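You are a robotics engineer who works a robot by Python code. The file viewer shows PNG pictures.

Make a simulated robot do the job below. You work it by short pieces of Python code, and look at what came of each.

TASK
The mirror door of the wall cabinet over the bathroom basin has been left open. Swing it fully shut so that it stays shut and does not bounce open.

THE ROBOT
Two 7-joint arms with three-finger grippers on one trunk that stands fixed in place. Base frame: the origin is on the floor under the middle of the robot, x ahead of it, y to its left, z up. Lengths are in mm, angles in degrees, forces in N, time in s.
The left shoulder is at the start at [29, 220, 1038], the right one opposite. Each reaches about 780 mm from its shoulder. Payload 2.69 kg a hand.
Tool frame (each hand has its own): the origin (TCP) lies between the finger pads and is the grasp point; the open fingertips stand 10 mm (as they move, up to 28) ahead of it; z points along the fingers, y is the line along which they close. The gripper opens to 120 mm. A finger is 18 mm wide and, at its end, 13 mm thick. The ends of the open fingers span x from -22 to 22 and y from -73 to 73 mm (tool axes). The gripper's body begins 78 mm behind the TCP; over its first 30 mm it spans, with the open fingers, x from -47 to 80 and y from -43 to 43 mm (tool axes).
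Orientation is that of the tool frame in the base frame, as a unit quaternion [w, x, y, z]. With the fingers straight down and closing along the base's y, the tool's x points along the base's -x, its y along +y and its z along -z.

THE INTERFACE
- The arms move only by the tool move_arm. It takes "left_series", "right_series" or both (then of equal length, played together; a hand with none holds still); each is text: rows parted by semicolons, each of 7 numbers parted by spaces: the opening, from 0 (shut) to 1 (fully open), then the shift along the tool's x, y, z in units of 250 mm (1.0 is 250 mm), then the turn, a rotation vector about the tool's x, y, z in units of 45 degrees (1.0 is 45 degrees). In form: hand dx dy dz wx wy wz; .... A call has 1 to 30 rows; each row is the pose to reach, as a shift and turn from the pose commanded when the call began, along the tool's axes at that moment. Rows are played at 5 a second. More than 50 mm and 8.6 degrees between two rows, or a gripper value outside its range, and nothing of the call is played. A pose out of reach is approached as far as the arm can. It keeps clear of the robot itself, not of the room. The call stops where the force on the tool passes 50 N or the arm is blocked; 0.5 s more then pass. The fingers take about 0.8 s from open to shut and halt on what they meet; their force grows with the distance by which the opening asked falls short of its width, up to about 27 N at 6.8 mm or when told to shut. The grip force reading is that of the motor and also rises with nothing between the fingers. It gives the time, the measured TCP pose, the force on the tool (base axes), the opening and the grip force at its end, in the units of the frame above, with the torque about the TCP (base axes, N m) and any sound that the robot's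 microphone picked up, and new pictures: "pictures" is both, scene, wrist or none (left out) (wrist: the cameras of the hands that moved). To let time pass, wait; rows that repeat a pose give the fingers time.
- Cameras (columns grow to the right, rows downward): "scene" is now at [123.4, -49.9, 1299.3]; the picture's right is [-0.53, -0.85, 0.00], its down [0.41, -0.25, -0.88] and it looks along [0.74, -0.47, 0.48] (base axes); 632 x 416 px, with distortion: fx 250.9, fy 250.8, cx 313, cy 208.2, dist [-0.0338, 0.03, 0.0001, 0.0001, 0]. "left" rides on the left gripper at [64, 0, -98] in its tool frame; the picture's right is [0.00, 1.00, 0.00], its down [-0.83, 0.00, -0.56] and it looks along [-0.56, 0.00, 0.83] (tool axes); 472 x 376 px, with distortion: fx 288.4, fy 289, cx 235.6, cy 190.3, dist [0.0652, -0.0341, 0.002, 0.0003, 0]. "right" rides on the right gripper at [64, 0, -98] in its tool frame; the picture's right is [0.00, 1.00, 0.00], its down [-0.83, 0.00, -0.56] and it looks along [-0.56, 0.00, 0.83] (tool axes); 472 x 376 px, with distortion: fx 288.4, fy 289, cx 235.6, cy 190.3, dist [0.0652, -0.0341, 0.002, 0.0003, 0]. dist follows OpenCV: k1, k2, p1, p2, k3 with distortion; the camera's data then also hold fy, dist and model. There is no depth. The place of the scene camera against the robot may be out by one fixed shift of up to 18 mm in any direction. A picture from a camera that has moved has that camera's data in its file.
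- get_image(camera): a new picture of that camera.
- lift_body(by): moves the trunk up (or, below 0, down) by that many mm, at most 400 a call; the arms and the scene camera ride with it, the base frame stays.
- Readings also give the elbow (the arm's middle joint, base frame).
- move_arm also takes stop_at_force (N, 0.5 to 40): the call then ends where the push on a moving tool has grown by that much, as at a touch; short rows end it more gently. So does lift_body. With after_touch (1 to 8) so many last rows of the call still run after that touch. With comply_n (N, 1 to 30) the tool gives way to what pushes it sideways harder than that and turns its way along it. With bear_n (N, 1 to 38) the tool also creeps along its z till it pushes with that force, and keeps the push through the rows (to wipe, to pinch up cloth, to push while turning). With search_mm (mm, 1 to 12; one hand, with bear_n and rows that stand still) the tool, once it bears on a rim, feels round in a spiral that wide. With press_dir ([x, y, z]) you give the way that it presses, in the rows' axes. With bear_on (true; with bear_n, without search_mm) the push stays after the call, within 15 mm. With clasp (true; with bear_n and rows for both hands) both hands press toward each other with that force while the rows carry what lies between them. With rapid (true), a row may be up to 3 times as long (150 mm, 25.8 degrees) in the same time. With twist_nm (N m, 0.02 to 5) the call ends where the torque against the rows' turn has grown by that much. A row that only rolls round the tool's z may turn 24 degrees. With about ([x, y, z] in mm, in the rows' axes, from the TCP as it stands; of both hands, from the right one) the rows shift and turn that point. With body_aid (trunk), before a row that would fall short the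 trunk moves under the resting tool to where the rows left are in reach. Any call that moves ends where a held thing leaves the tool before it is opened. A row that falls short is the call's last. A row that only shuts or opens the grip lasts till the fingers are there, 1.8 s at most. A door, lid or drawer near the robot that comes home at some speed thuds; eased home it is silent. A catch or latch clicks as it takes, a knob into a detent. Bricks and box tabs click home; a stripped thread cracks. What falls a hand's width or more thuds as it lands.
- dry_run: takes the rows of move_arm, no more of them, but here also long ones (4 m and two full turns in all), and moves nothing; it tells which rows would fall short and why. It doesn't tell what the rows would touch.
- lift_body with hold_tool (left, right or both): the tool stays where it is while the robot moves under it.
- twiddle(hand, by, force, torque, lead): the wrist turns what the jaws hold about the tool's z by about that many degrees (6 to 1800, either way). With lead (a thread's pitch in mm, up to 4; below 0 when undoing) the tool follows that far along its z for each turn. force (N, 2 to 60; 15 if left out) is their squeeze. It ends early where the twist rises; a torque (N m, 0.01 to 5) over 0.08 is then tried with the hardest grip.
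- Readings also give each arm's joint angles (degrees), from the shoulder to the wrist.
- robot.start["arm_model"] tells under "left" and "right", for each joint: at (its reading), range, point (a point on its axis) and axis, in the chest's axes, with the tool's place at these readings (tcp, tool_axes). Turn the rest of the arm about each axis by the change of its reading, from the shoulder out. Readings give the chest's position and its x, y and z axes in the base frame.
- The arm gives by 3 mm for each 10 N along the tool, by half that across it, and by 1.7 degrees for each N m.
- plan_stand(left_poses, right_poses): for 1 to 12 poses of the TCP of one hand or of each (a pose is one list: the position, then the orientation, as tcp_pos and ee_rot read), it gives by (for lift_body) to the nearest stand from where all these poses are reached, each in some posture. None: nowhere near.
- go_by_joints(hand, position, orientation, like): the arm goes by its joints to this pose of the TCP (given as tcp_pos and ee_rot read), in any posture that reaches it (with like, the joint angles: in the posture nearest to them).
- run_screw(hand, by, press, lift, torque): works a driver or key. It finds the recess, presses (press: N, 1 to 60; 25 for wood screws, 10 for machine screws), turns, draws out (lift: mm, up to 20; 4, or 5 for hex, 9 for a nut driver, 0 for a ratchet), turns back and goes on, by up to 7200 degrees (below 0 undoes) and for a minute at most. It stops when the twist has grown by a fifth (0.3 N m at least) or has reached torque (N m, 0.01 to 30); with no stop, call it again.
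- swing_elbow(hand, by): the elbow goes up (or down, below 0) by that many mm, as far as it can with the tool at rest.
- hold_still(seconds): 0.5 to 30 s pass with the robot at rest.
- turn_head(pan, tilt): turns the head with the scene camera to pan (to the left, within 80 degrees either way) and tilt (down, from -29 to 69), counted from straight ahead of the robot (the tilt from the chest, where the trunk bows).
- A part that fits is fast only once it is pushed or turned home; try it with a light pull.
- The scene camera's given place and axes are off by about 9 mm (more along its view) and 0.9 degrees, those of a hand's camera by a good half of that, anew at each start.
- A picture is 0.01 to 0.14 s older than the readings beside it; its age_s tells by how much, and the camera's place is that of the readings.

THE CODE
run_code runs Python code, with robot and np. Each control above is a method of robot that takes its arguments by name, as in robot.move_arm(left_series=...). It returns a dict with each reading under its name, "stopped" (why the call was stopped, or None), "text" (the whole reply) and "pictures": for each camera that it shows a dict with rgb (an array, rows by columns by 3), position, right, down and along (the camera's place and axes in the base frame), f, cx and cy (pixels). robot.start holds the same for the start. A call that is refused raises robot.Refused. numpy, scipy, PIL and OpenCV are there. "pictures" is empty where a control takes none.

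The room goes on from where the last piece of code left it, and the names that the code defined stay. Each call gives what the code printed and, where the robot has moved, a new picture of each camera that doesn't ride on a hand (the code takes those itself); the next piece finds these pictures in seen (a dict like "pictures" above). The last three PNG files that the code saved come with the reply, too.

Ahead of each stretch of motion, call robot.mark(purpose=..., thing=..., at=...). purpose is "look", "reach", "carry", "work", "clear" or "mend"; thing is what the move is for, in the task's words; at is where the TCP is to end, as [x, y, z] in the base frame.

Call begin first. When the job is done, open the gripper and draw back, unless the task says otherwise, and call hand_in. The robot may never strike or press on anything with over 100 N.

Request:
begin()

```text
The code runs in /workdir/runs/start0.
t: 0.0
left_tcp_pos: [336.3, 220.8, 1147.1]
left_ee_rot: [0.0, 0.0, 1.0, 0.0]
left_ft_force: [0.4, 0.3, 0.5]
left_moment: [-0.03, 0.01, -0.02]
left_gripper_width: 120.0
left_grasp_force: 0.1
left_joint angles: [165.8, 39.3, 71.7, 85.5, 133.7, 113.8, -131.8]
left_elbow: [161.3, 382.7, 1242.7]
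right_tcp_pos: [446.0, -220.5, 980.3]
right_ee_rot: [0.002, 0.0, 1.0, 0.0]
right_ft_force: [-0.1, 1.1, -0.3]
right_moment: [-0.01, 0.0, 0.0]
right_gripper_width: 120.0
right_grasp_force: 0.0
right_joint angles: [158.7, 29.4, 40.0, 86.4, -45.0, -79.4, 32.5]
right_elbow: [208.8, -346.4, 1231.4]
trunk travel left (down, up): [-402.0, 36.0]
chest position: [9.9, 0.9, 1044.4]
chest axes: [[0.9565, 0.0, -0.2919], [0.0, 1.0, 0.0], [0.2919, 0.0, 0.9565]]
head pan, tilt: [-32.1, -28.6]
at 0 s; pictures: scene
```

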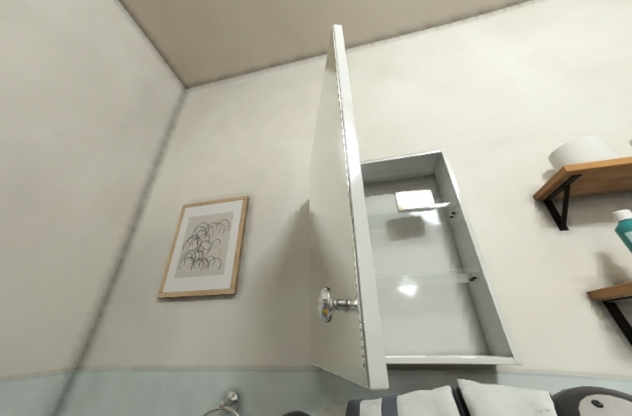

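```python
from PIL import Image
import json
s=robot.start
for k,v in s.items():
    if k not in('pictures','text'): print(k,v)
def save(p,name,sc=2):
    im=Image.fromarray(p['rgb']); im=im.resize((im.width*sc,im.height*sc),Image.LANCZOS); im.save(name)
P={}
for c in ['scene','left','right']:
    r=robot.get_image(camera=c); p=r['pictures'][c]; P[c]=p
    print({k:v for k,v in p.items() if k!='rgb'})
    save(p,c+'0.png',2)
```

```text
stopped None
t 0.0
left_tcp_pos [336.3, 220.8, 1147.1]
left_ee_rot [0.0, 0.0, 1.0, 0.0]
left_ft_force [0.4, 0.3, 0.5]
left_moment [-0.03, 0.01, -0.02]
left_gripper_width 120.0
left_grasp_force 0.1
left_joint angles [165.8, 39.3, 71.7, 85.5, 133.7, 113.8, -131.8]
left_elbow [161.3, 382.7, 1242.7]
right_tcp_pos [446.0, -220.5, 980.3]
right_ee_rot [0.002, 0.0, 1.0, 0.0]
right_ft_force [-0.1, 1.1, -0.3]
right_moment [-0.01, 0.0, 0.0]
right_gripper_width 120.0
right_grasp_force 0.0
right_joint angles [158.7, 29.4, 40.0, 86.4, -45.0, -79.4, 32.5]
right_elbow [208.8, -346.4, 1231.4]
trunk travel left (down, up) [-402.0, 36.0]
chest position [9.9, 0.9, 1044.4]
chest axes [[0.9565, 0.0, -0.2919], [0.0, 1.0, 0.0], [0.2919, 0.0, 0.9565]]
head pan, tilt [-32.1, -28.6]
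arm_model {'left': {'at': [165.83, 39.34, 71.65, 85.47, 133.69, 113.78, -131.82], 'range': [[-66.0, 170.0], [-23.0, 147.0], [-147.0, 147.0], [2.0, 144.0], [-164.0, 164.0], [-115.0, 115.0], [-172.0, 172.0]], 'point': [[20.0, 154.2, 0.0], [20.0, 220.2, 0.0], [36.5, 275.6, 65.5], [87.9, 384.0, 232.7], [132.3, 344.9, 301.3], [217.5, 220.3, 404.3], [233.6, 220.3, 351.7]], 'axis': [[0.0, -1.0, 0.0], [-0.9696, 0.0, 0.2447], [-0.1893, -0.6339, -0.7499], [0.8715, 0.2434, -0.4257], [-0.466, 0.6817, -0.564], [0.7126, 0.667, 0.2175], [-0.292, 0.0001, 0.9564]], 'slides': [False, False, False, False, False, False, False], 'tcp': [281.9, 220.3, 193.6], 'tool_axes': [[-0.9564, -0.0002, -0.292], [-0.0002, 1.0, -0.0002], [0.292, -0.0001, -0.9564]]}, 'right': {'at': [158.75, 29.43, 40.01, 86.44, -44.98, -79.37, 32.55], 'range': [[-66.0, 170.0], [-23.0, 147.0], [-147.0, 147.0], [2.0, 144.0], [-164.0, 164.0], [-115.0, 115.0], [-172.0, 172.0]], 'point': [[20.0, -154.2, 0.0], [20.0, -220.2, 0.0], [47.6, -263.2, 70.9], [135.4, -347.5, 236.8], [215.7, -316.9, 265.5], [370.4, -220.3, 277.8], [386.6, -220.4, 225.3]], 'axis': [[0.0, -1.0, 0.0], [0.932, 0.0, -0.3625], [0.3157, -0.4914, 0.8117], [-0.4628, 0.667, 0.5839], [0.8464, 0.5283, 0.0672], [0.5137, -0.8431, 0.1589], [0.2944, -0.0007, -0.9557]], 'slides': [False, False, False, False, False, False, False], 'tcp': [435.2, -220.5, 67.2], 'tool_axes': [[-0.9557, 0.0003, -0.2944], [0.0005, 1.0, -0.0006], [0.2944, -0.0007, -0.9557]]}}
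{'position': array([ 123.4,  -49.9, 1299.3]), 'right': array([-0.531 , -0.8474,  0.    ]), 'down': array([ 0.4063, -0.2546, -0.8776]), 'along': array([ 0.7436, -0.466 ,  0.4794]), 'f': 250.9, 'cx': 313.0, 'cy': 208.2, 'fy': 250.8, 'dist': array([-0.0338,  0.03  ,  0.0001,  0.0001,  0.    ]), 'model': 'radial', 'age_s': 0.04}
{'position': array([ 271.2,  221.5, 1244.2]), 'right': array([4.4e-03, 1.0e+00, 3.0e-04]), 'down': array([ 0.8317, -0.0038,  0.5552]), 'along': array([ 0.5552, -0.0022, -0.8317]), 'f': 288.4, 'cx': 235.6, 'cy': 190.3, 'fy': 289.0, 'dist': array([ 0.0652, -0.0341,  0.002 ,  0.0003,  0.    ]), 'model': 'radial', 'age_s': 0.028}
{'position': array([ 382.5, -219.1, 1079.5]), 'right': array([-0.0033,  1.    , -0.0012]), 'down': array([0.8302, 0.0034, 0.5573]), 'along': array([ 5.573e-01,  8.000e-04, -8.303e-01]), 'f': 288.4, 'cx': 235.6, 'cy': 190.3, 'fy': 289.0, 'dist': array([ 0.0652, -0.0341,  0.002 ,  0.0003,  0.    ]), 'model': 'radial', 'age_s': 0.051}
at 0 s; pictures: scene0.png, left0.png, right0.png
```

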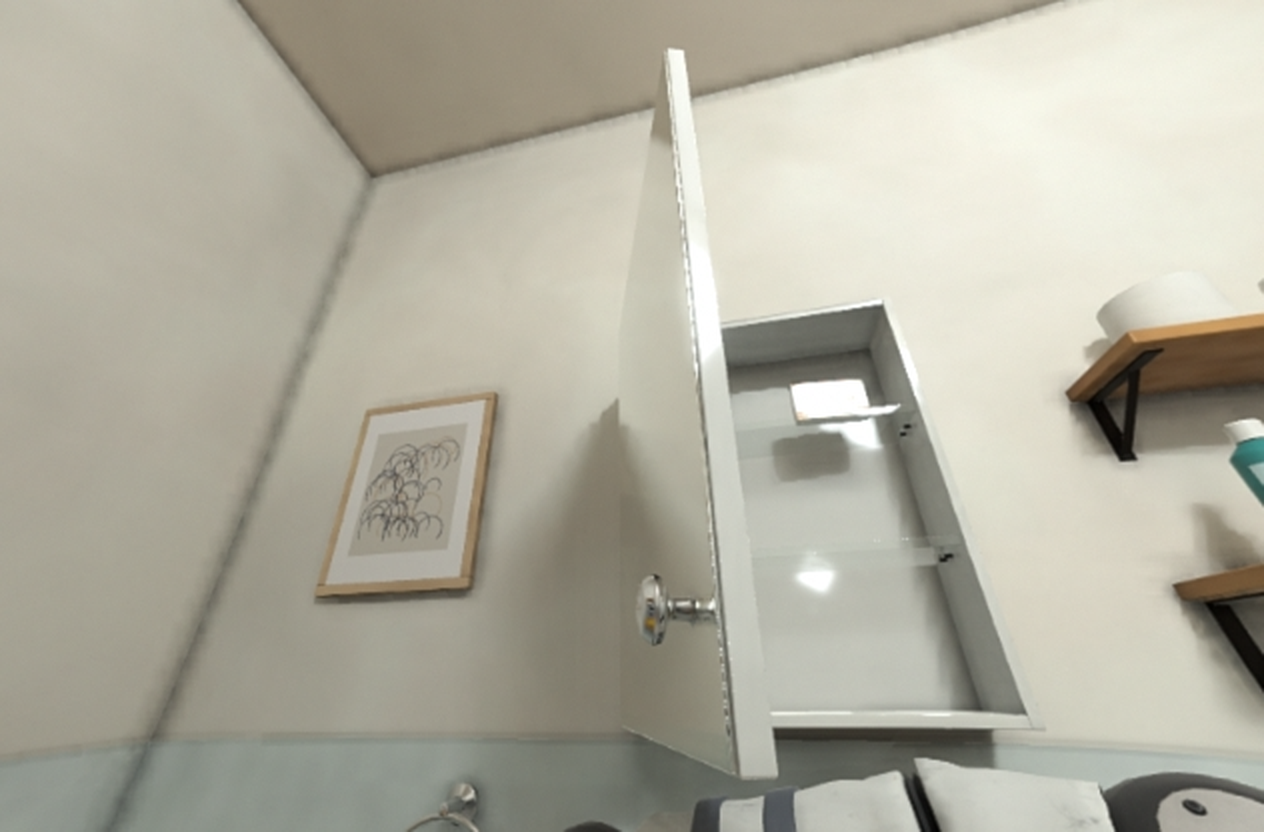

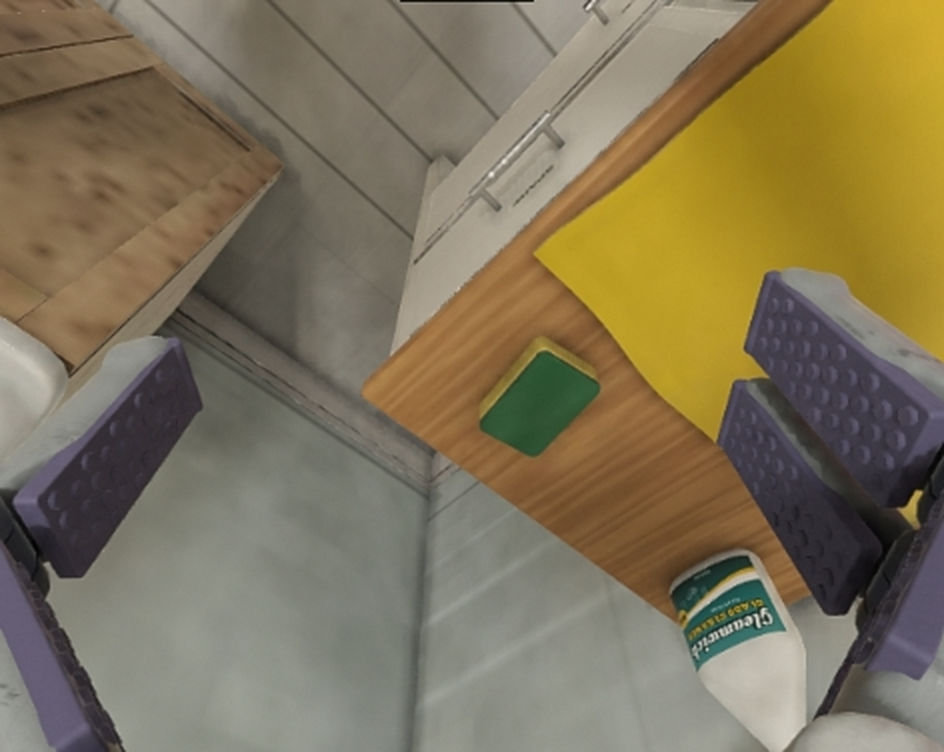

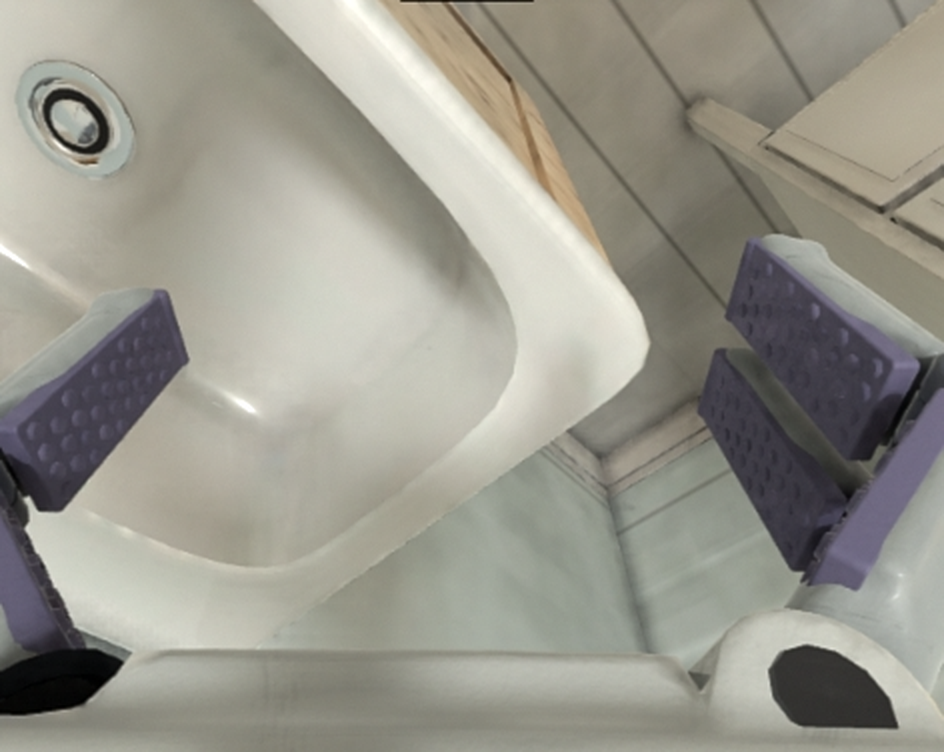

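```python
import cv2
np.set_printoptions(precision=3,suppress=True)
def ray(p,u,v):
    K=np.array([[p['f'],0,p['cx']],[0,p['fy'],p['cy']],[0,0,1]])
    x=cv2.undistortPoints(np.array([[[u,v]]],float),K,np.array(p['dist']))[0,0]
    d=x[0]*p['right']+x[1]*p['down']+p['along']; return d/np.linalg.norm(d)
def proj(p,X):
    X=np.atleast_2d(np.array(X,float))-p['position']
    c=np.stack([X@p['right'],X@p['down'],X@p['along']],1)
    K=np.array([[p['f'],0,p['cx']],[0,p['fy'],p['cy']],[0,0,1]])
    return cv2.projectPoints(c,np.zeros(3),np.zeros(3),K,np.array(p['dist']))[0][:,0]
def crop(p,box,name,sc=6):
    im=Image.fromarray(p['rgb']).crop(box); im=im.resize((im.width*sc,im.height*sc),Image.BICUBIC); im.save(name)
p=P['scene']
def r2(u,v,p=p): return ray(p,(u+.5)/2-.5,(v+.5)/2-.5)
def hdir(a,b):
    n=np.cross(a,b); d=np.cross(n,[0,0,1]); d/=np.linalg.norm(d); return d,np.degrees(np.arctan2(d[1],d[0]))
print('ceil',hdir(r2(373,177),r2(1060,2)))
print('ceil2',hdir(r2(373,177),r2(240,2)))
print('cab top',hdir(r2(724,325),r2(884,299)))
print('door top',hdir(r2(668,49),r2(620,335)))
print('door bot',hdir(r2(740,778),r2(623,728)))
for n,uv in dict(dbf=(740,778),dbf2=(777,777),dtf=(668,49),dtf2=(684,50),hb=(623,728),ht=(620,335),cabTR=(884,299),cabBR=(1043,728),knob=(652,610),knobbase=(714,610),cabBRback=(995,738)).items():
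    d=r2(*uv); print(n,d,'az',np.degrees(np.arctan2(d[1],d[0])),'tan el',d[2]/np.hypot(d[0],d[1]))
crop(p,(290,260,440,416),'c1.png',7)
crop(p,(340,130,540,400),'c2.png',4)
```

```text
ceil (array([-0.716, -0.698,  0.   ]), np.float64(-135.6977041053484))
ceil2 (array([-0.705,  0.709,  0.   ]), np.float64(134.80641130014112))
cab top (array([-0.733, -0.68 ,  0.   ]), np.float64(-137.17558452878717))
door top (array([ 0.903, -0.43 ,  0.   ]), np.float64(-25.490103941327803))
door bot (array([-0.924,  0.383,  0.   ]), np.float64(157.4655452720882))
dbf [ 0.73  -0.672 -0.126] az -42.62114554604795 tan el -0.12692134215224019
dbf2 [ 0.69  -0.713 -0.123] az -45.952530698571195 tan el -0.12398705350711842
dtf [ 0.319 -0.279  0.906] az -41.15190342168617 tan el 2.1347634646354896
dtf2 [ 0.306 -0.301  0.903] az -44.53585753460151 tan el 2.1037014227611324
hb [ 0.849 -0.525 -0.059] az -31.72982522253633 tan el -0.05905578948325396
ht [ 0.675 -0.408  0.615] az -31.145146186908313 tan el 0.7792208704543261
cabTR [ 0.324 -0.734  0.597] az -66.16877611298187 tan el 0.7450185752604599
cabBR [ 0.385 -0.922 -0.045] az -67.33749311721262 tan el -0.04552961412700745
knob [ 0.814 -0.566  0.131] az -34.82255569683309 tan el 0.13163981641686662
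knobbase [ 0.743 -0.656  0.129] az -41.43473050830893 tan el 0.12981817648672822
cabBRback [ 0.438 -0.897 -0.061] az -63.957028533193245 tan el -0.0607898833199511
at 0 s; pictures: c1.png, c2.png
```

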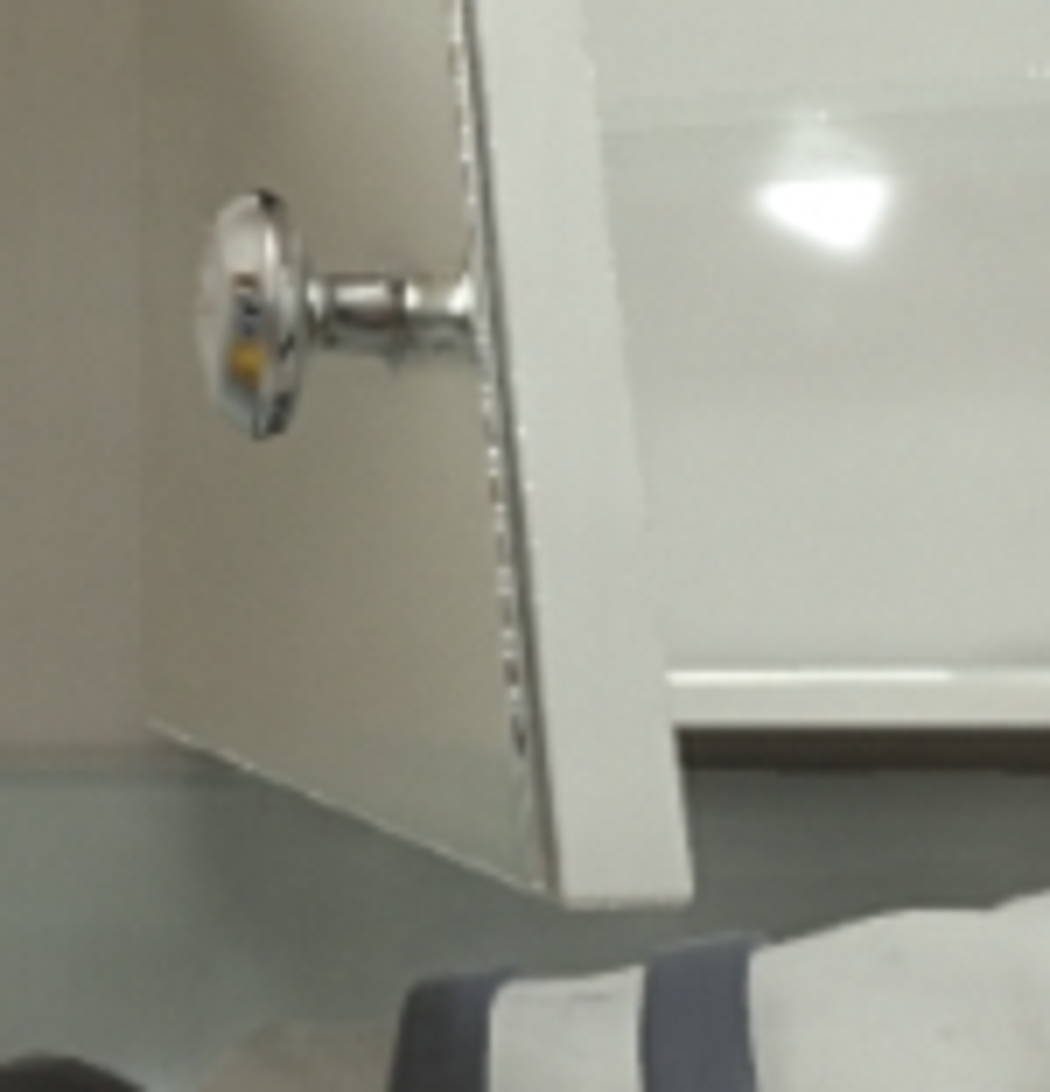

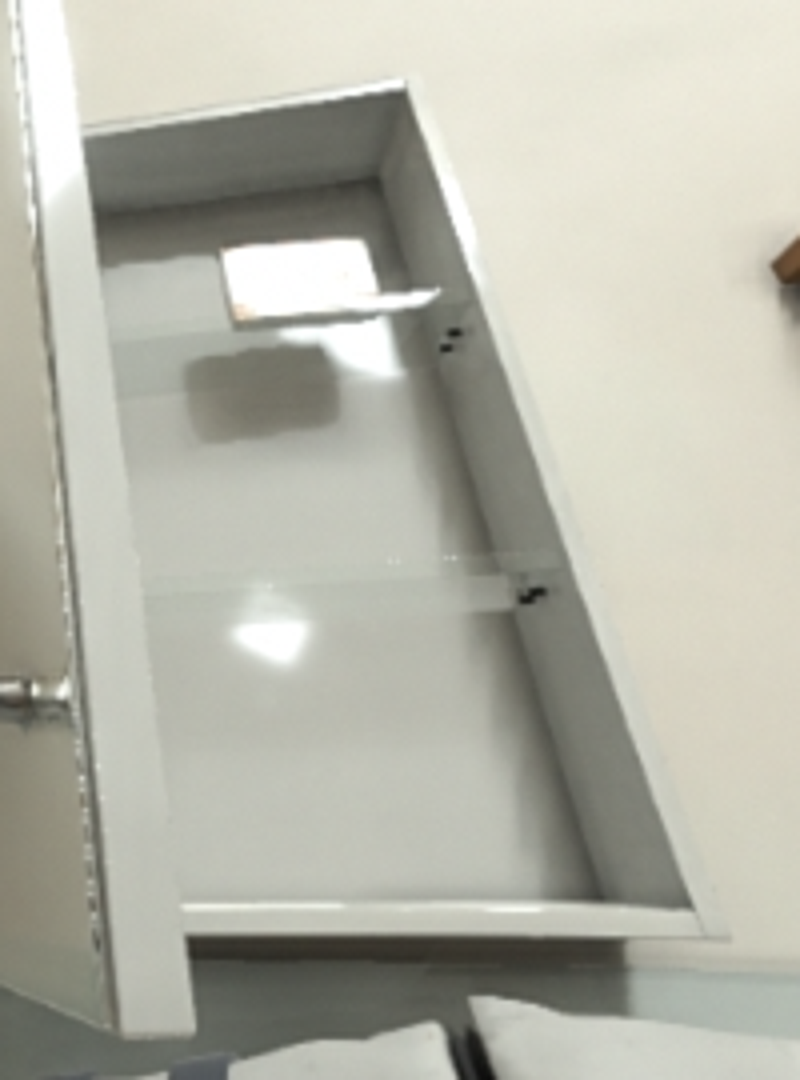

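```python
robot.mark(purpose="look",thing="mirror door of the wall cabinet",at=[446,-220,980])
r=robot.turn_head(pan=-45,tilt=14)
print(r['text'])
P['s1']=r['pictures']['scene']; print({k:v for k,v in P['s1'].items() if k!='rgb'})
save(P['s1'],'s1.png')
```

```text
t: 1.5
left_tcp_pos: [336.3, 220.8, 1147.1]
left_ee_rot: [0.0, 0.0, 1.0, 0.0]
left_ft_force: [0.2, 1.1, -0.3]
left_moment: [-0.01, 0.03, 0.0]
left_gripper_width: 120.0
left_grasp_force: 0.1
left_joint angles: [165.8, 39.3, 71.7, 85.5, 133.7, 113.8, -131.8]
left_elbow: [161.3, 382.7, 1242.7]
right_tcp_pos: [446.0, -220.5, 980.3]
right_ee_rot: [0.002, 0.0, 1.0, 0.0]
right_ft_force: [0.3, -0.3, -0.2]
right_moment: [0.0, 0.01, 0.04]
right_gripper_width: 120.0
right_grasp_force: 0.2
right_joint angles: [158.7, 29.4, 40.0, 86.4, -45.0, -79.4, 32.5]
right_elbow: [208.8, -346.4, 1231.4]
trunk travel left (down, up): [-402.0, 36.0]
chest position: [9.9, 0.9, 1044.4]
chest axes: [[0.9565, 0.0, -0.2919], [0.0, 1.0, 0.0], [0.2919, 0.0, 0.9565]]
head pan, tilt: [-45.1, 14.1]
{'position': array([ 130.8,  -87.2, 1214.3]), 'right': array([-0.708, -0.706,  0.   ]), 'down': array([-0.172,  0.172, -0.97 ]), 'along': array([ 0.685, -0.687, -0.243]), 'f': 250.9, 'cx': 313.0, 'cy': 208.2, 'fy': 250.8, 'dist': array([-0.034,  0.03 ,  0.   ,  0.   ,  0.   ]), 'model': 'radial', 'age_s': 0.041}
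at 2 s; pictures: scene, s1.png
```

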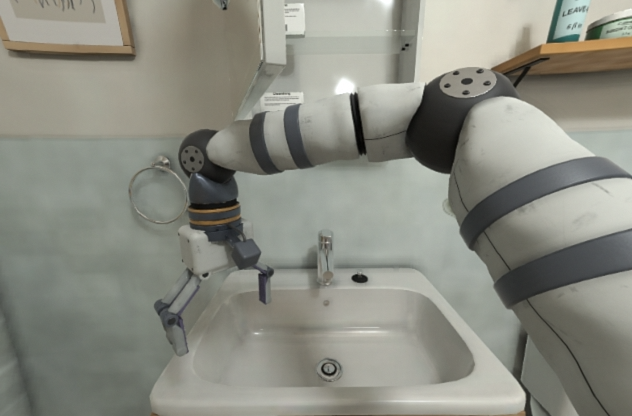

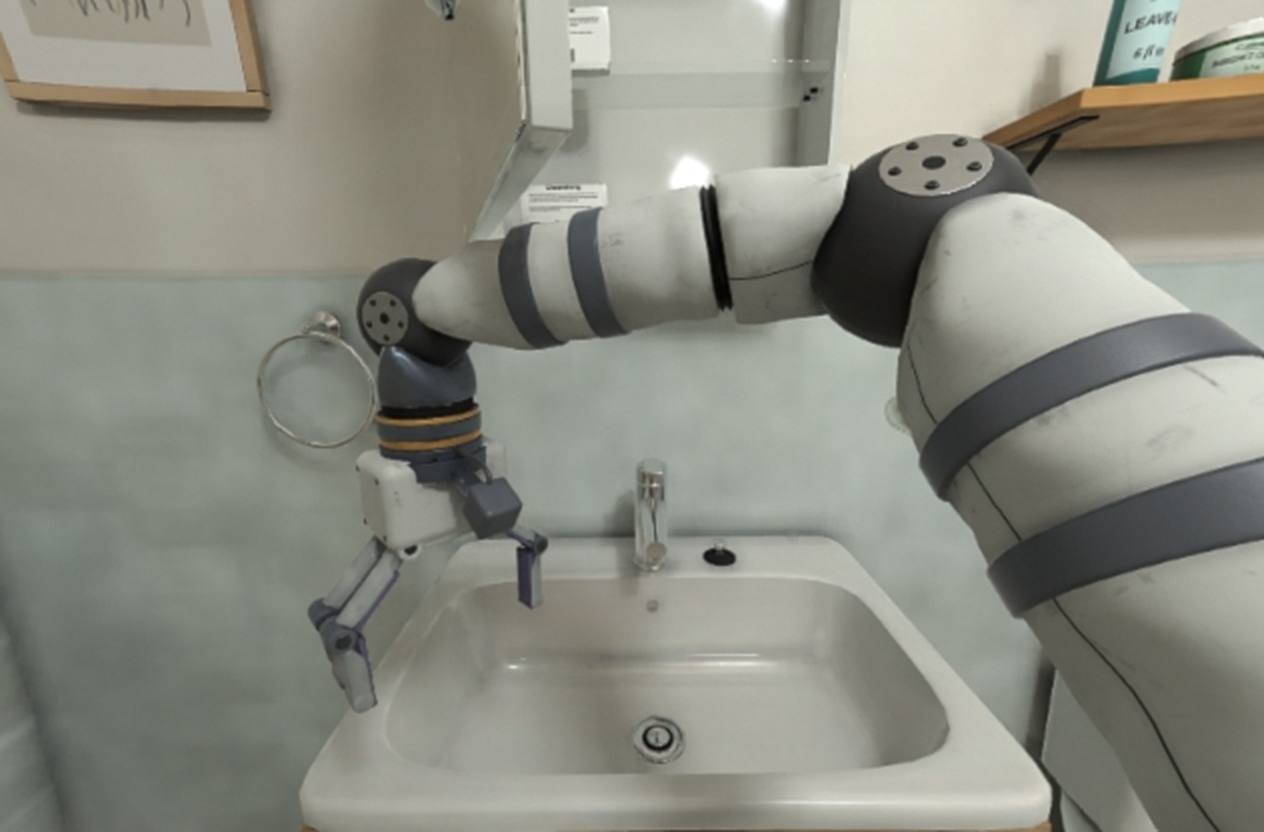

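```python
def tri(obs):
    A=np.zeros((3,3));b=np.zeros(3)
    for p,uv in obs:
        d=r2(*uv,p=p); M=np.eye(3)-np.outer(d,d); A+=M; b+=M@p['position']
    X=np.linalg.solve(A,b)
    return X,[np.round(proj(p,X)[0]*2+.5-uv,1) for p,uv in obs]
a,b=P['scene'],P['s1']
for n,(u,v) in dict(dbf=((740,778),(531,124)),dbf2=((777,777),(571,129)),hb=((623,728),(470,238)),knobbot=((654,645),(449,19)),frameBR=((471,588),(266,94)),frameBL=((315,597),(8,90)),pin=((946,556),(813,94)),shelf=((1174,584),(985,136))).items():
    print(n,*tri([(a,u),(b,v)]))
print('drain',*tri([(b,(659,738)),(P['right'],(75,121))]))
print('basin corner',*tri([(b,(303,800)),(P['right'],(648,345))]))
crop(b,(195,0,325,140),'c1.png',8)
crop(b,(290,0,450,140),'c2.png',6)
```

```text
dbf [ 287.631 -199.515 1270.756] [array([-3. ,  1.2]), array([ 3.2, -1. ])]
dbf2 [ 282.41  -212.778 1270.777] [array([-2.8,  1. ]), array([ 2.9, -0.9])]
hb [ 601.182 -344.106 1265.787] [array([-1.1,  0.5]), array([ 1. , -0.4])]
knobbot [ 337.648 -198.427 1317.497] [array([-2.1,  0.8]), array([ 2.5, -0.7])]
frameBR [ 813.476 -238.81  1415.986] [array([-1.1,  0.5]), array([ 1.4, -0.4])]
frameBL [1017.685  -66.259 1415.286] [array([-3.1,  1.2]), array([ 5.2, -0.8])]
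pin [ 442.294 -714.619 1442.901] [array([-1.4,  0.4]), array([ 1.5, -0.4])]
shelf [ 306.035 -927.44  1412.177] [array([-2.3,  0.3]), array([ 1.9, -0.3])]
drain [ 454.425 -468.03   681.436] [array([-0.1,  0.1]), array([-0.4, -0. ])]
basin corner [ 535.104 -126.84   819.136] [array([0.9, 0.4]), array([1. , 1.3])]
at 2 s; pictures: c1.png, c2.png
```

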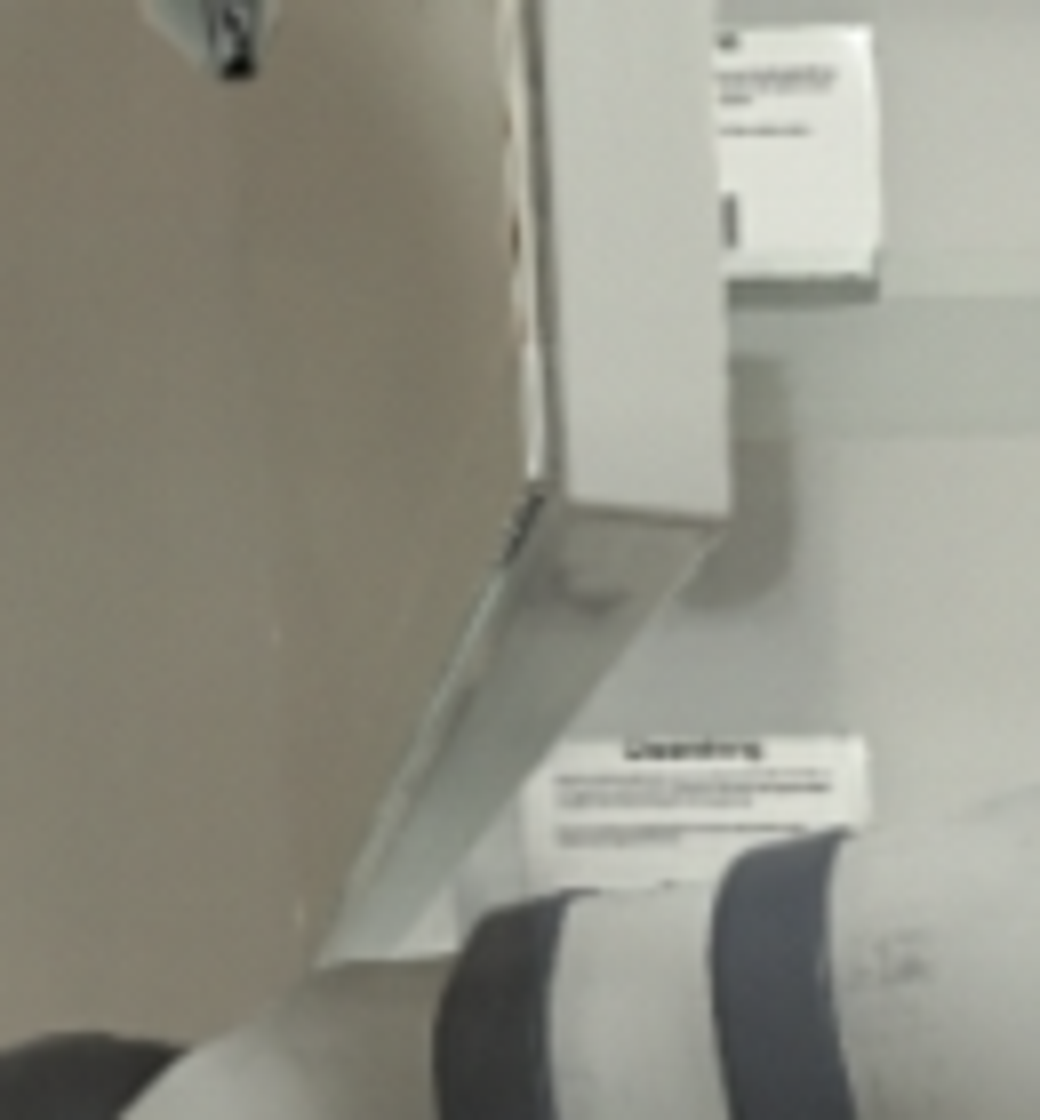

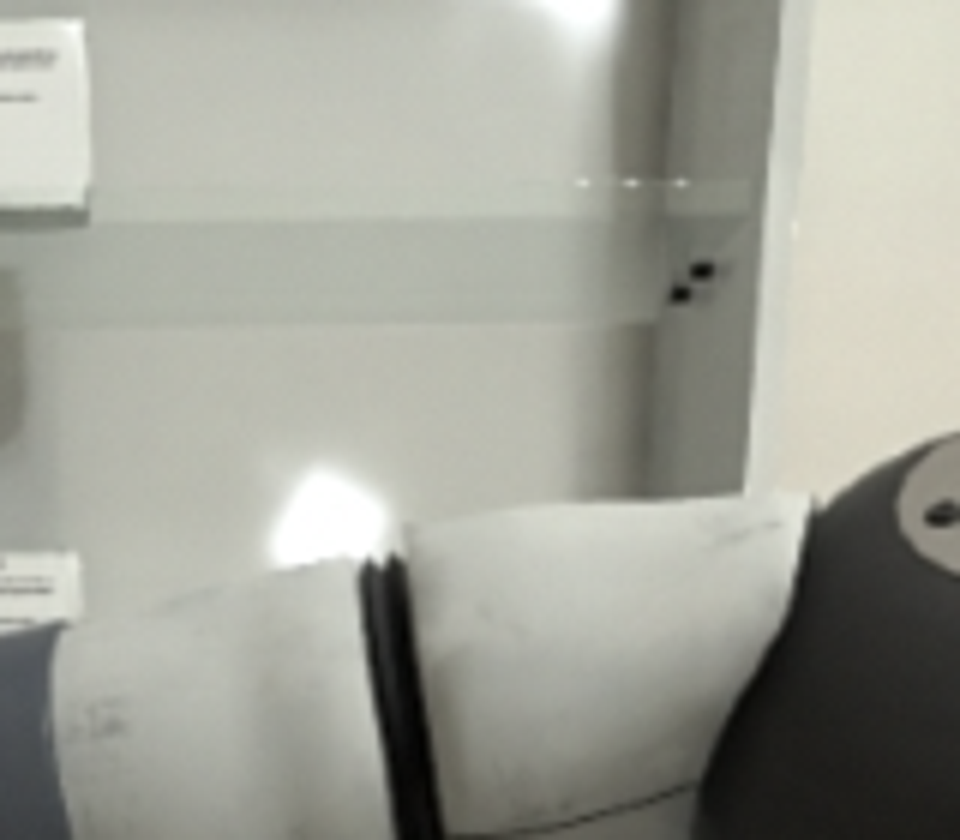

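```python
from PIL import ImageDraw
ims=[robot.get_image(camera='scene')['pictures']['scene']['rgb'].astype(float) for i in range(6)]
P['s1']['rgb']=np.clip(np.mean(ims,0),0,255).astype(np.uint8)
def tiles(items,name,h=12,sc=12,cols=4):
    W=(2*h+1)*sc; rows=(len(items)+cols-1)//cols
    out=Image.new('RGB',(cols*(W+4),rows*(W+4)))
    for i,(p,(u,v),lab) in enumerate(items):
        cu,cv=int(round(u)),int(round(v))
        im=Image.fromarray(p['rgb']).crop((cu-h,cv-h,cu+h+1,cv+h+1))
        ar=np.array(im).astype(float); lo,hi=np.percentile(ar,1),np.percentile(ar,99)
        im=Image.fromarray(np.clip((ar-lo)/(hi-lo)*255,0,255).astype(np.uint8)).resize((W,W),Image.BICUBIC)
        d=ImageDraw.Draw(im); x=(u-cu+h+.5)*sc;y=(v-cv+h+.5)*sc
        d.line([x-6,y,x+6,y],fill='red');d.line([x,y-6,x,y+6],fill='red');d.text((3,3),f'{lab} {u:.1f},{v:.1f}',fill='blue')
        out.paste(im,((i%cols)*(W+4),(i//cols)*(W+4)))
    out.save(name)
h2=lambda u,v:((u+.5)/2-.5,(v+.5)/2-.5)
A=dict(dbf=(740,778),dbf2=(777,777),dtf=(668,49),dtf2=(684,50),hb=(623,728),ht=(620,335),cabTR=(884,299),cabBR=(1043,728),fBR=(471,588),fBL=(315,597),pin=(946,556),shelf=(1174,584))
B=dict(dbf=(531,124),dbf2=(571,129),hb=(470,238),fBR=(266,94),fBL=(8,90),pin=(813,94),shelf=(985,136),knobbot=(449,19),wrist=(384,318),elbow=(933,162),cabR=(838,150),cabR2=(848,30))
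tiles([(a,h2(*v),k) for k,v in A.items()],'tA.png')
tiles([(b,h2(*v),k) for k,v in B.items()],'tB.png')
```

```text
at 2 s; pictures: tA.png, tB.png
```

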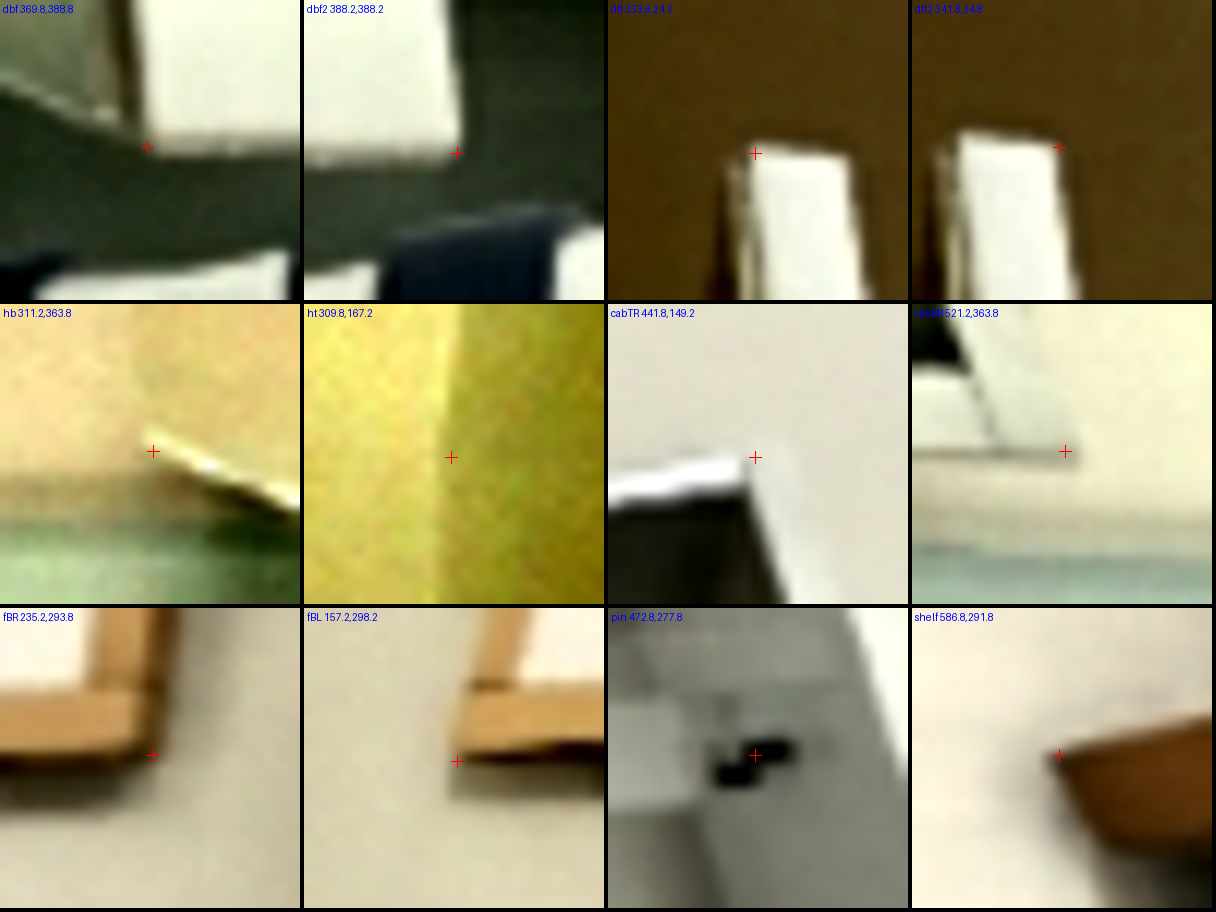

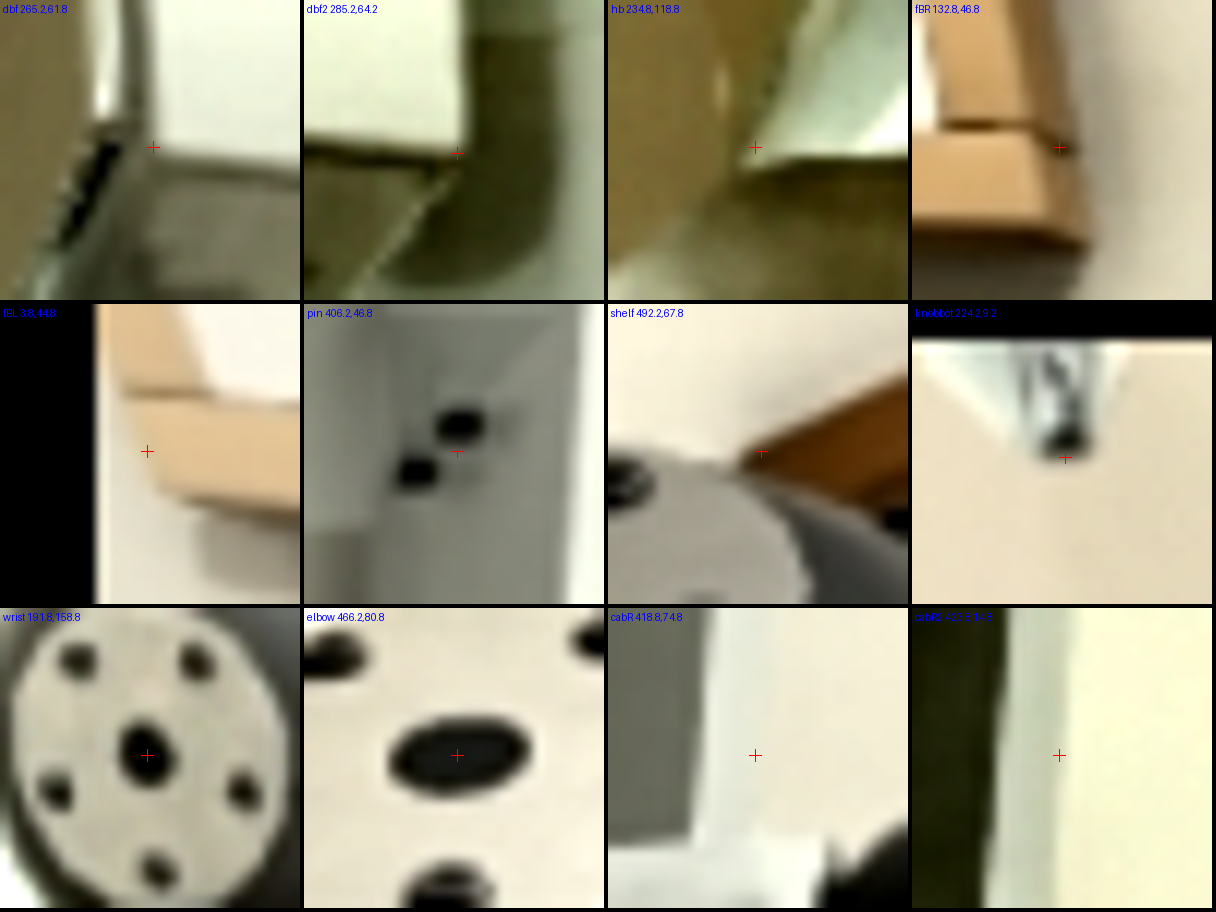

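```python
from scipy.optimize import least_squares
from scipy.spatial.transform import Rotation as Rot
AM=robot.start['arm_model']['right']
CH=np.array(robot.start['chest position']); CA=np.array(robot.start['chest axes']).T
def fk(q,ch=None,ca=None,M=AM):
    ch=CH if ch is None else ch; ca=CA if ca is None else ca
    R=np.eye(3);t=np.zeros(3);pts=[];axs=[]
    for i in range(7):
        p0=np.array(M['point'][i]);a0=np.array(M['axis'][i]);a0=a0/np.linalg.norm(a0)
        pts.append(ca@(R@p0+t)+ch);axs.append(ca@R@a0)
        Ri=Rot.from_rotvec(a0*np.radians(q[i]-M['at'][i])).as_matrix()
        t=R@(p0-Ri@p0)+t;R=R@Ri
    return ca@(R@np.array(M['tcp'])+t)+ch, ca@R@np.array(M['tool_axes']).T, np.array(pts),np.array(axs)
q0=np.array(AM['at']); T,R,pts,axs=fk(q0); print(T,R,pts,axs,sep='\n')
def corr(p,x,sh=np.zeros(3)):
    C=np.stack([p['right'],p['down'],p['along']],1); C2=C@Rot.from_rotvec(np.radians(x[:3])).as_matrix()
    o=dict(p);o.update(position=p['position']+C@x[3:6]+sh,right=C2[:,0],down=C2[:,1],along=C2[:,2]);return o
u2=lambda d:np.array([np.cos(np.radians(d)),np.sin(np.radians(d)),0])
Z=np.array([0,0,1.])
names='hx hy zb H W th wall door kr kz kn kR wn'.split()
x0=np.r_[np.zeros(9),[630,-378,1270,500,385,16,-45.5,155,340,1334,38,16,820],35,45, 442,-714,1443,450,-724,1443, 400,1440,700,680,-450,1410]
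def res(x,show=False):
    ca_,cb=corr(a,x,x[6:9]),corr(b,x,x[6:9])
    hx,hy,zb,H,W,th,wall,door,kr,kz,kn,kR,wn=x[9:22]
    h=np.array([hx,hy,zb]);d=u2(door);o=u2(door-90);dc=u2(wall-90);n=u2(wall)
    r=[]
    def ob(c,X,uv,s=.5,lab=''):
        e=(proj(c,X)[0]-uv); r.extend(e/s)
        if show: print(lab,np.round(X,1),e)
    def vl(c,X,uv,s=.5):
        rr=ray(c,*uv);nn=np.cross(X-c['position'],Z);nn/=np.linalg.norm(nn);r.append(rr@nn*251/s)
        if show: print('vl',rr@nn*251)
    ob(ca_,h+W*d+th*o,(369.8,388.5),lab='dbf');ob(cb,h+W*d+th*o,(265.6,62.8))
    ob(ca_,h+W*d,(388.5,388.0));ob(cb,h+W*d,(285.7,64.8))
    ob(ca_,h+W*d+th*o+H*Z,(333.5,23.3));ob(ca_,h+W*d+H*Z,(341.6,24.5))
    m=h+(th+4)*o+2*Z+2*d
    ob(ca_,m,(310.3,362.3),.8,'hb');ob(cb,m,(233.5,120.2),1.);vl(ca_,m,(309.3,167.2));vl(ca_,m,(309.7,358))
    ob(ca_,h+W*dc,(522.3,363.8),1,'cabBR');ob(ca_,h+W*dc+H*Z,(444.5,148.5),1.5)
    vl(cb,h+W*dc,(419.2,74.8),1);vl(cb,h+W*dc,(424.3,14.8),1)
    k=h+kr*d+kn*o;k[2]=kz
    ob(ca_,k+kR*Z,(326.5,286.6),lab='knobtop');ob(ca_,k-kR*Z,(327,322.3));ob(cb,k-kR*Z,(224.2,9.3))
    ob(cb,pts[5]-x[22]*axs[5],(191.7,158.9),1.5,'wrist');ob(cb,pts[3]+x[23]*axs[3],(466.4,80.9),2,'elbow')
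    ob(ca_,x[24:27],(474.2,277.4));ob(cb,x[24:27],(406.4,44.6));ob(ca_,x[27:30],(471.3,279.4));ob(cb,x[27:30],(402.8,48.6))
    f=lambda s,z,off:(wn-off)*n-s*dc+z*Z
    ob(ca_,f(x[30],x[31],18),(229.5,288),.7,'frame');ob(cb,f(x[30],x[31],18),(123,44.9),.7)
    ob(ca_,f(x[32],x[31],18),(158.2,291.9),.7);ob(cb,f(x[32],x[31],18),(1.7,39.6),.7)
    ob(ca_,f(x[33],x[31],18),(162.2,291.8),.7);ob(cb,f(x[33],x[31],18),(9.5,40.2),.7)
    ob(ca_,f(x[34],x[35],0),(585.5,292),1,'shelf');ob(cb,f(x[34],x[35],0),(490,68.5),1)
    r.extend(x[:3]/.6);r.extend(x[3:6]/np.array([5,5,8]));r.extend(x[6:9]/5)
    return np.array(r)
sol=least_squares(res,x0);X=sol.x;res(X,True)
sd=np.sqrt(np.diag(np.linalg.inv(sol.jac.T@sol.jac)))
print(sol.cost,X[:9]);print({n:(round(v,1),round(s,1)) for n,v,s in zip(names,X[9:].tolist(),sd[9:].tolist())},X[22:24])
```

```text
[ 445.784 -219.6    981.642]
[[-1.     0.     0.003]
 [ 0.     1.    -0.001]
 [-0.003 -0.001 -1.   ]]
[[  29.03  -153.3   1038.562]
 [  29.03  -219.3   1038.562]
 [  76.125 -262.3   1098.321]
 [ 208.532 -346.6   1231.376]
 [ 293.716 -316.    1235.388]
 [ 445.277 -219.4   1201.996]
 [ 445.448 -219.5   1147.051]]
[[ 0.    -1.     0.   ]
 [ 0.786  0.    -0.619]
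 [ 0.539 -0.491  0.684]
 [-0.272  0.667  0.694]
 [ 0.829  0.528 -0.183]
 [ 0.538 -0.843  0.002]
 [ 0.003 -0.001 -1.   ]]
dbf [ 294.1 -201.7 1271. ] [ 0.067 -0.071]
 [ 294.1 -201.7 1271. ] [-0.157  0.117]
 [ 288.1 -214.8 1271. ] [ 0.111 -0.076]
 [ 288.1 -214.8 1271. ] [-0.375  0.131]
 [ 294.1 -201.7 1801.9] [0.51  0.161]
 [ 288.1 -214.8 1801.9] [0.31  0.009]
hb [ 636.5 -355.6 1273. ] [-0.499 -0.508]
 [ 636.5 -355.6 1273. ] [-1.201 -0.732]
vl -0.11892143501039752
vl -0.0728379655924301
cabBR [ 380.7 -655.9 1271. ] [ 1.301 -0.043]
 [ 380.7 -655.9 1801.9] [ 0.117 -2.602]
vl -0.11431231118918982
vl 0.024409810358442315
knobtop [ 342.6 -199.3 1353.3] [-0.201  0.007]
 [ 342.6 -199.3 1319.5] [ 0.468 -0.094]
 [ 342.6 -199.3 1319.5] [-0.225  0.079]
wrist [ 427.4 -191.3 1201.9] [0.033 0.476]
elbow [ 196.9 -318.1 1261.1] [-0.006 -0.001]
 [ 431.4 -690.6 1441.1] [ 0.083 -0.036]
 [ 431.4 -690.6 1441.1] [-0.089  0.002]
 [ 449.4 -710.4 1442.3] [-0.01   0.004]
 [ 449.4 -710.4 1442.3] [ 0.011 -0.   ]
frame [ 958.1 -249.8 1464.4] [-0.547  0.88 ]
 [ 958.1 -249.8 1464.4] [0.334 1.794]
 [1125.5  -60.5 1464.4] [0.077 0.052]
 [1125.5  -60.5 1464.4] [ 0.098 -1.275]
 [1116.1  -71.2 1464.4] [-0.094 -0.022]
 [1116.1  -71.2 1464.4] [ 0.153 -1.07 ]
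shelf [ 325.9 -992.1 1424.1] [ 0.06  -1.293]
 [ 325.9 -992.1 1424.1] [-0.094  1.307]
16.8162886861627 [ 0.704 -0.176  0.645 -2.024 -2.509  1.591 -0.161 -0.131 -4.882]
{'hx': (630.7, 28.6), 'hy': (-373.1, 21.9), 'zb': (1271.0, 3.6), 'H': (530.8, 27.7), 'W': (377.4, 20.3), 'th': (14.4, 0.8), 'wall': (-41.5, 0.5), 'door': (155.2, 0.2), 'kr': (334.4, 18.3), 'kz': (1336.4, 6.8), 'kn': (36.9, 2.0), 'kR': (16.9, 0.9), 'wn': (901.3, 45.1)} [33.281 42.8  ]
at 2 s; pictures: none, as the robot has not moved
```

```python
from scipy.ndimage import map_coordinates,gaussian_filter
def edge(p,p0,p1,n=12,w=4,ch=None):
    g=p['rgb'].astype(float); g=g.mean(2) if ch is None else g[...,2]-g[...,0]
    g=gaussian_filter(g,.7);p0=np.array(p0,float);p1=np.array(p1,float);t=(p1-p0)/np.linalg.norm(p1-p0);nn=np.array([-t[1],t[0]]);out=[]
    s=np.arange(-w,w+.01,.1)
    for f in np.linspace(0,1,n):
        c=p0+(p1-p0)*f
        pr=np.mean([map_coordinates(g,((c+k*t)[None]+s[:,None]*nn).T[::-1],order=3,mode='nearest') for k in(-2,-1,0,1,2)],0)
        gr=np.abs(np.gradient(pr));out.append(c+s[gr.argmax()]*nn)
    return np.array(out)
L=[('a',0,np.r_[edge(a,(195,86),(318,57)),edge(a,(355,47),(515,4))]),
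   ('a',1,edge(a,(124,5),(182,83))),
   ('a',0,edge(a,(366,161),(436,149.5),w=1.5)),
   ('a',0,edge(a,(390,363.5),(515,363.7),w=2)),
   ('b',0,np.r_[edge(b,(5,137),(170,135),ch=1),edge(b,(580,130),(626,129),n=5,ch=1)]),
   ('b',0,edge(b,(240,386),(440,386.5),w=3)),
   ('b',0,edge(b,(340,268),(405,268),w=3)),
   ('a',2,edge(a,(343,32),(387.5,380),w=3)),
   ('a',3,edge(a,(318,367),(362,386.5),w=2))]
def res2(x,show=False):
    global b
    b0=b; b=corr(b0,np.r_[x[-3:],0,0,0])
    r=list(res(x[:-3],show)); cams={'a':corr(a,x,x[6:9]),'b':corr(b,x,x[6:9])}; b=b0
    for c,k,E in L:
        d=[u2(x[15]-90),u2(x[15]),Z,u2(x[16])][k]
        rr=np.array([ray(cams[c],*e) for e in E]); nn=np.cross(rr.mean(0),d);nn/=np.linalg.norm(nn)
        e=rr@nn*251; r.extend(e/.6)
        if show: print(c,k,e.round(1))
    r.extend(x[-3:]/.1)
    return np.array(r)
sol=least_squares(res2,np.r_[X,0,0,0],loss='soft_l1');X2=sol.x;res2(X2,True)
sd=np.sqrt(np.diag(np.linalg.inv(sol.jac.T@sol.jac)))
print(sol.cost,X2[:9],X2[-3:]);print({n:(round(v,1),round(s,1)) for n,v,s in zip(names,X2[9:].tolist(),sd[9:].tolist())},X2[22:24])
```

```text
dbf [ 293.5 -201.4 1270.8] [ 0.191 -0.065]
 [ 293.5 -201.4 1270.8] [-0.094  0.079]
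 [ 287.6 -214.5 1270.8] [ 0.177 -0.141]
 [ 287.6 -214.5 1270.8] [-0.291  0.128]
 [ 293.5 -201.4 1798.2] [0.098 0.151]
 [ 287.6 -214.5 1798.2] [-0.076  0.061]
hb [ 613.8 -343.2 1272.8] [-0.412 -0.259]
 [ 613.8 -343.2 1272.8] [-1.971 -2.388]
vl 0.1420877995953989
vl -0.1410157274964948
cabBR [ 358.3 -609.2 1270.8] [2.531 0.643]
 [ 358.3 -609.2 1798.2] [ -3.233 -13.235]
vl -0.5347596258737201
vl -0.39125366399874933
knobtop [ 342.2 -199.4 1352.9] [-0.19   0.006]
 [ 342.2 -199.4 1319.1] [ 0.544 -0.07 ]
 [ 342.2 -199.4 1319.1] [-0.171  0.057]
wrist [ 427.7 -191.9 1201.9] [0.025 0.357]
elbow [ 196.9 -318.1 1261. ] [-0.051 -0.012]
 [ 427.6 -685.9 1438.2] [ 0.02  -0.009]
 [ 427.6 -685.9 1438.2] [-0.022  0.   ]
 [ 445.3 -705.4 1439.3] [-0.069  0.029]
 [ 445.3 -705.4 1439.3] [ 0.074 -0.002]
frame [ 954.5 -251.7 1466.3] [-0.241 -0.208]
 [ 954.5 -251.7 1466.3] [0.15  0.061]
 [1144.6  -62.4 1466.3] [-0.343  0.265]
 [1144.6  -62.4 1466.3] [ 0.185 -0.257]
 [1133.6  -73.4 1466.3] [-0.449  0.118]
 [1133.6  -73.4 1466.3] [ 0.221 -0.225]
shelf [ 309.3 -919.1 1409.3] [0.116 0.003]
 [ 309.3 -919.1 1409.3] [-0.168 -0.1  ]
a 0 [-0.   0.1  0.  -0.1  0.1  0.   0.  -0.  -0.  -0.1  0.   0.   0.   0.1
  0.   0.  -0.1 -0.1  0.  -0.1 -0.   0.  -0.   0. ]
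a 1 [-0.1 -0.1 -0.1 -0.1  0.  -0.1  0.   0.   0.1  0.1  0.1  0.1]
a 0 [ 0.4  0.4  0.3  0.2  0.2  0.1  0.  -0.  -0.1 -1.1 -0.2 -0.3]
a 0 [ 0.1  0.1  0.1  0.   0.  -0.   0.   0.  -0.  -0.1 -0.4  0.3]
b 0 [ 0.2  0.2 -0.2 -0.2 -0.1  0.1  0.2 -0.1 -0.   0.1  0.2 -0.3 -0.1 -0.
  0.  -0.  -0.1]
b 0 [-1.  -0.3  0.1 -0.  -0.   0.1  0.2  0.3 -0.   2.4 -0.4 -1.1]
b 0 [ 0.1  0.  -0.1 -0.3 -0.1 -0.1 -0.  -0.1  0.   0.1  0.2  0.3]
a 2 [ 0.   0.   0.  -0.6 -0.1  0.2  0.2  0.2  0.2  0.2 -0.5  0.2]
a 3 [ 0.2  0.1  0.1  0.1  0.  -0.  -0.1  0.  -0.1 -0.1 -0.1 -0.1]
28.235143192776995 [ 0.593  0.014  0.664 -2.204 -2.864  1.458  0.294  0.023 -4.942] [ 0.015 -0.036  0.031]
{'hx': (608.0, 29.4), 'hy': (-360.7, 22.7), 'zb': (1270.8, 3.8), 'H': (527.4, 28.9), 'W': (352.2, 20.8), 'th': (14.4, 0.9), 'wall': (-45.1, 0.2), 'door': (155.5, 0.2), 'kr': (308.8, 18.8), 'kz': (1336.0, 7.2), 'kn': (36.4, 2.1), 'kR': (16.9, 1.0), 'wn': (869.7, 47.2)} [32.64  42.762]
at 2 s; pictures: none, as the robot has not moved
```

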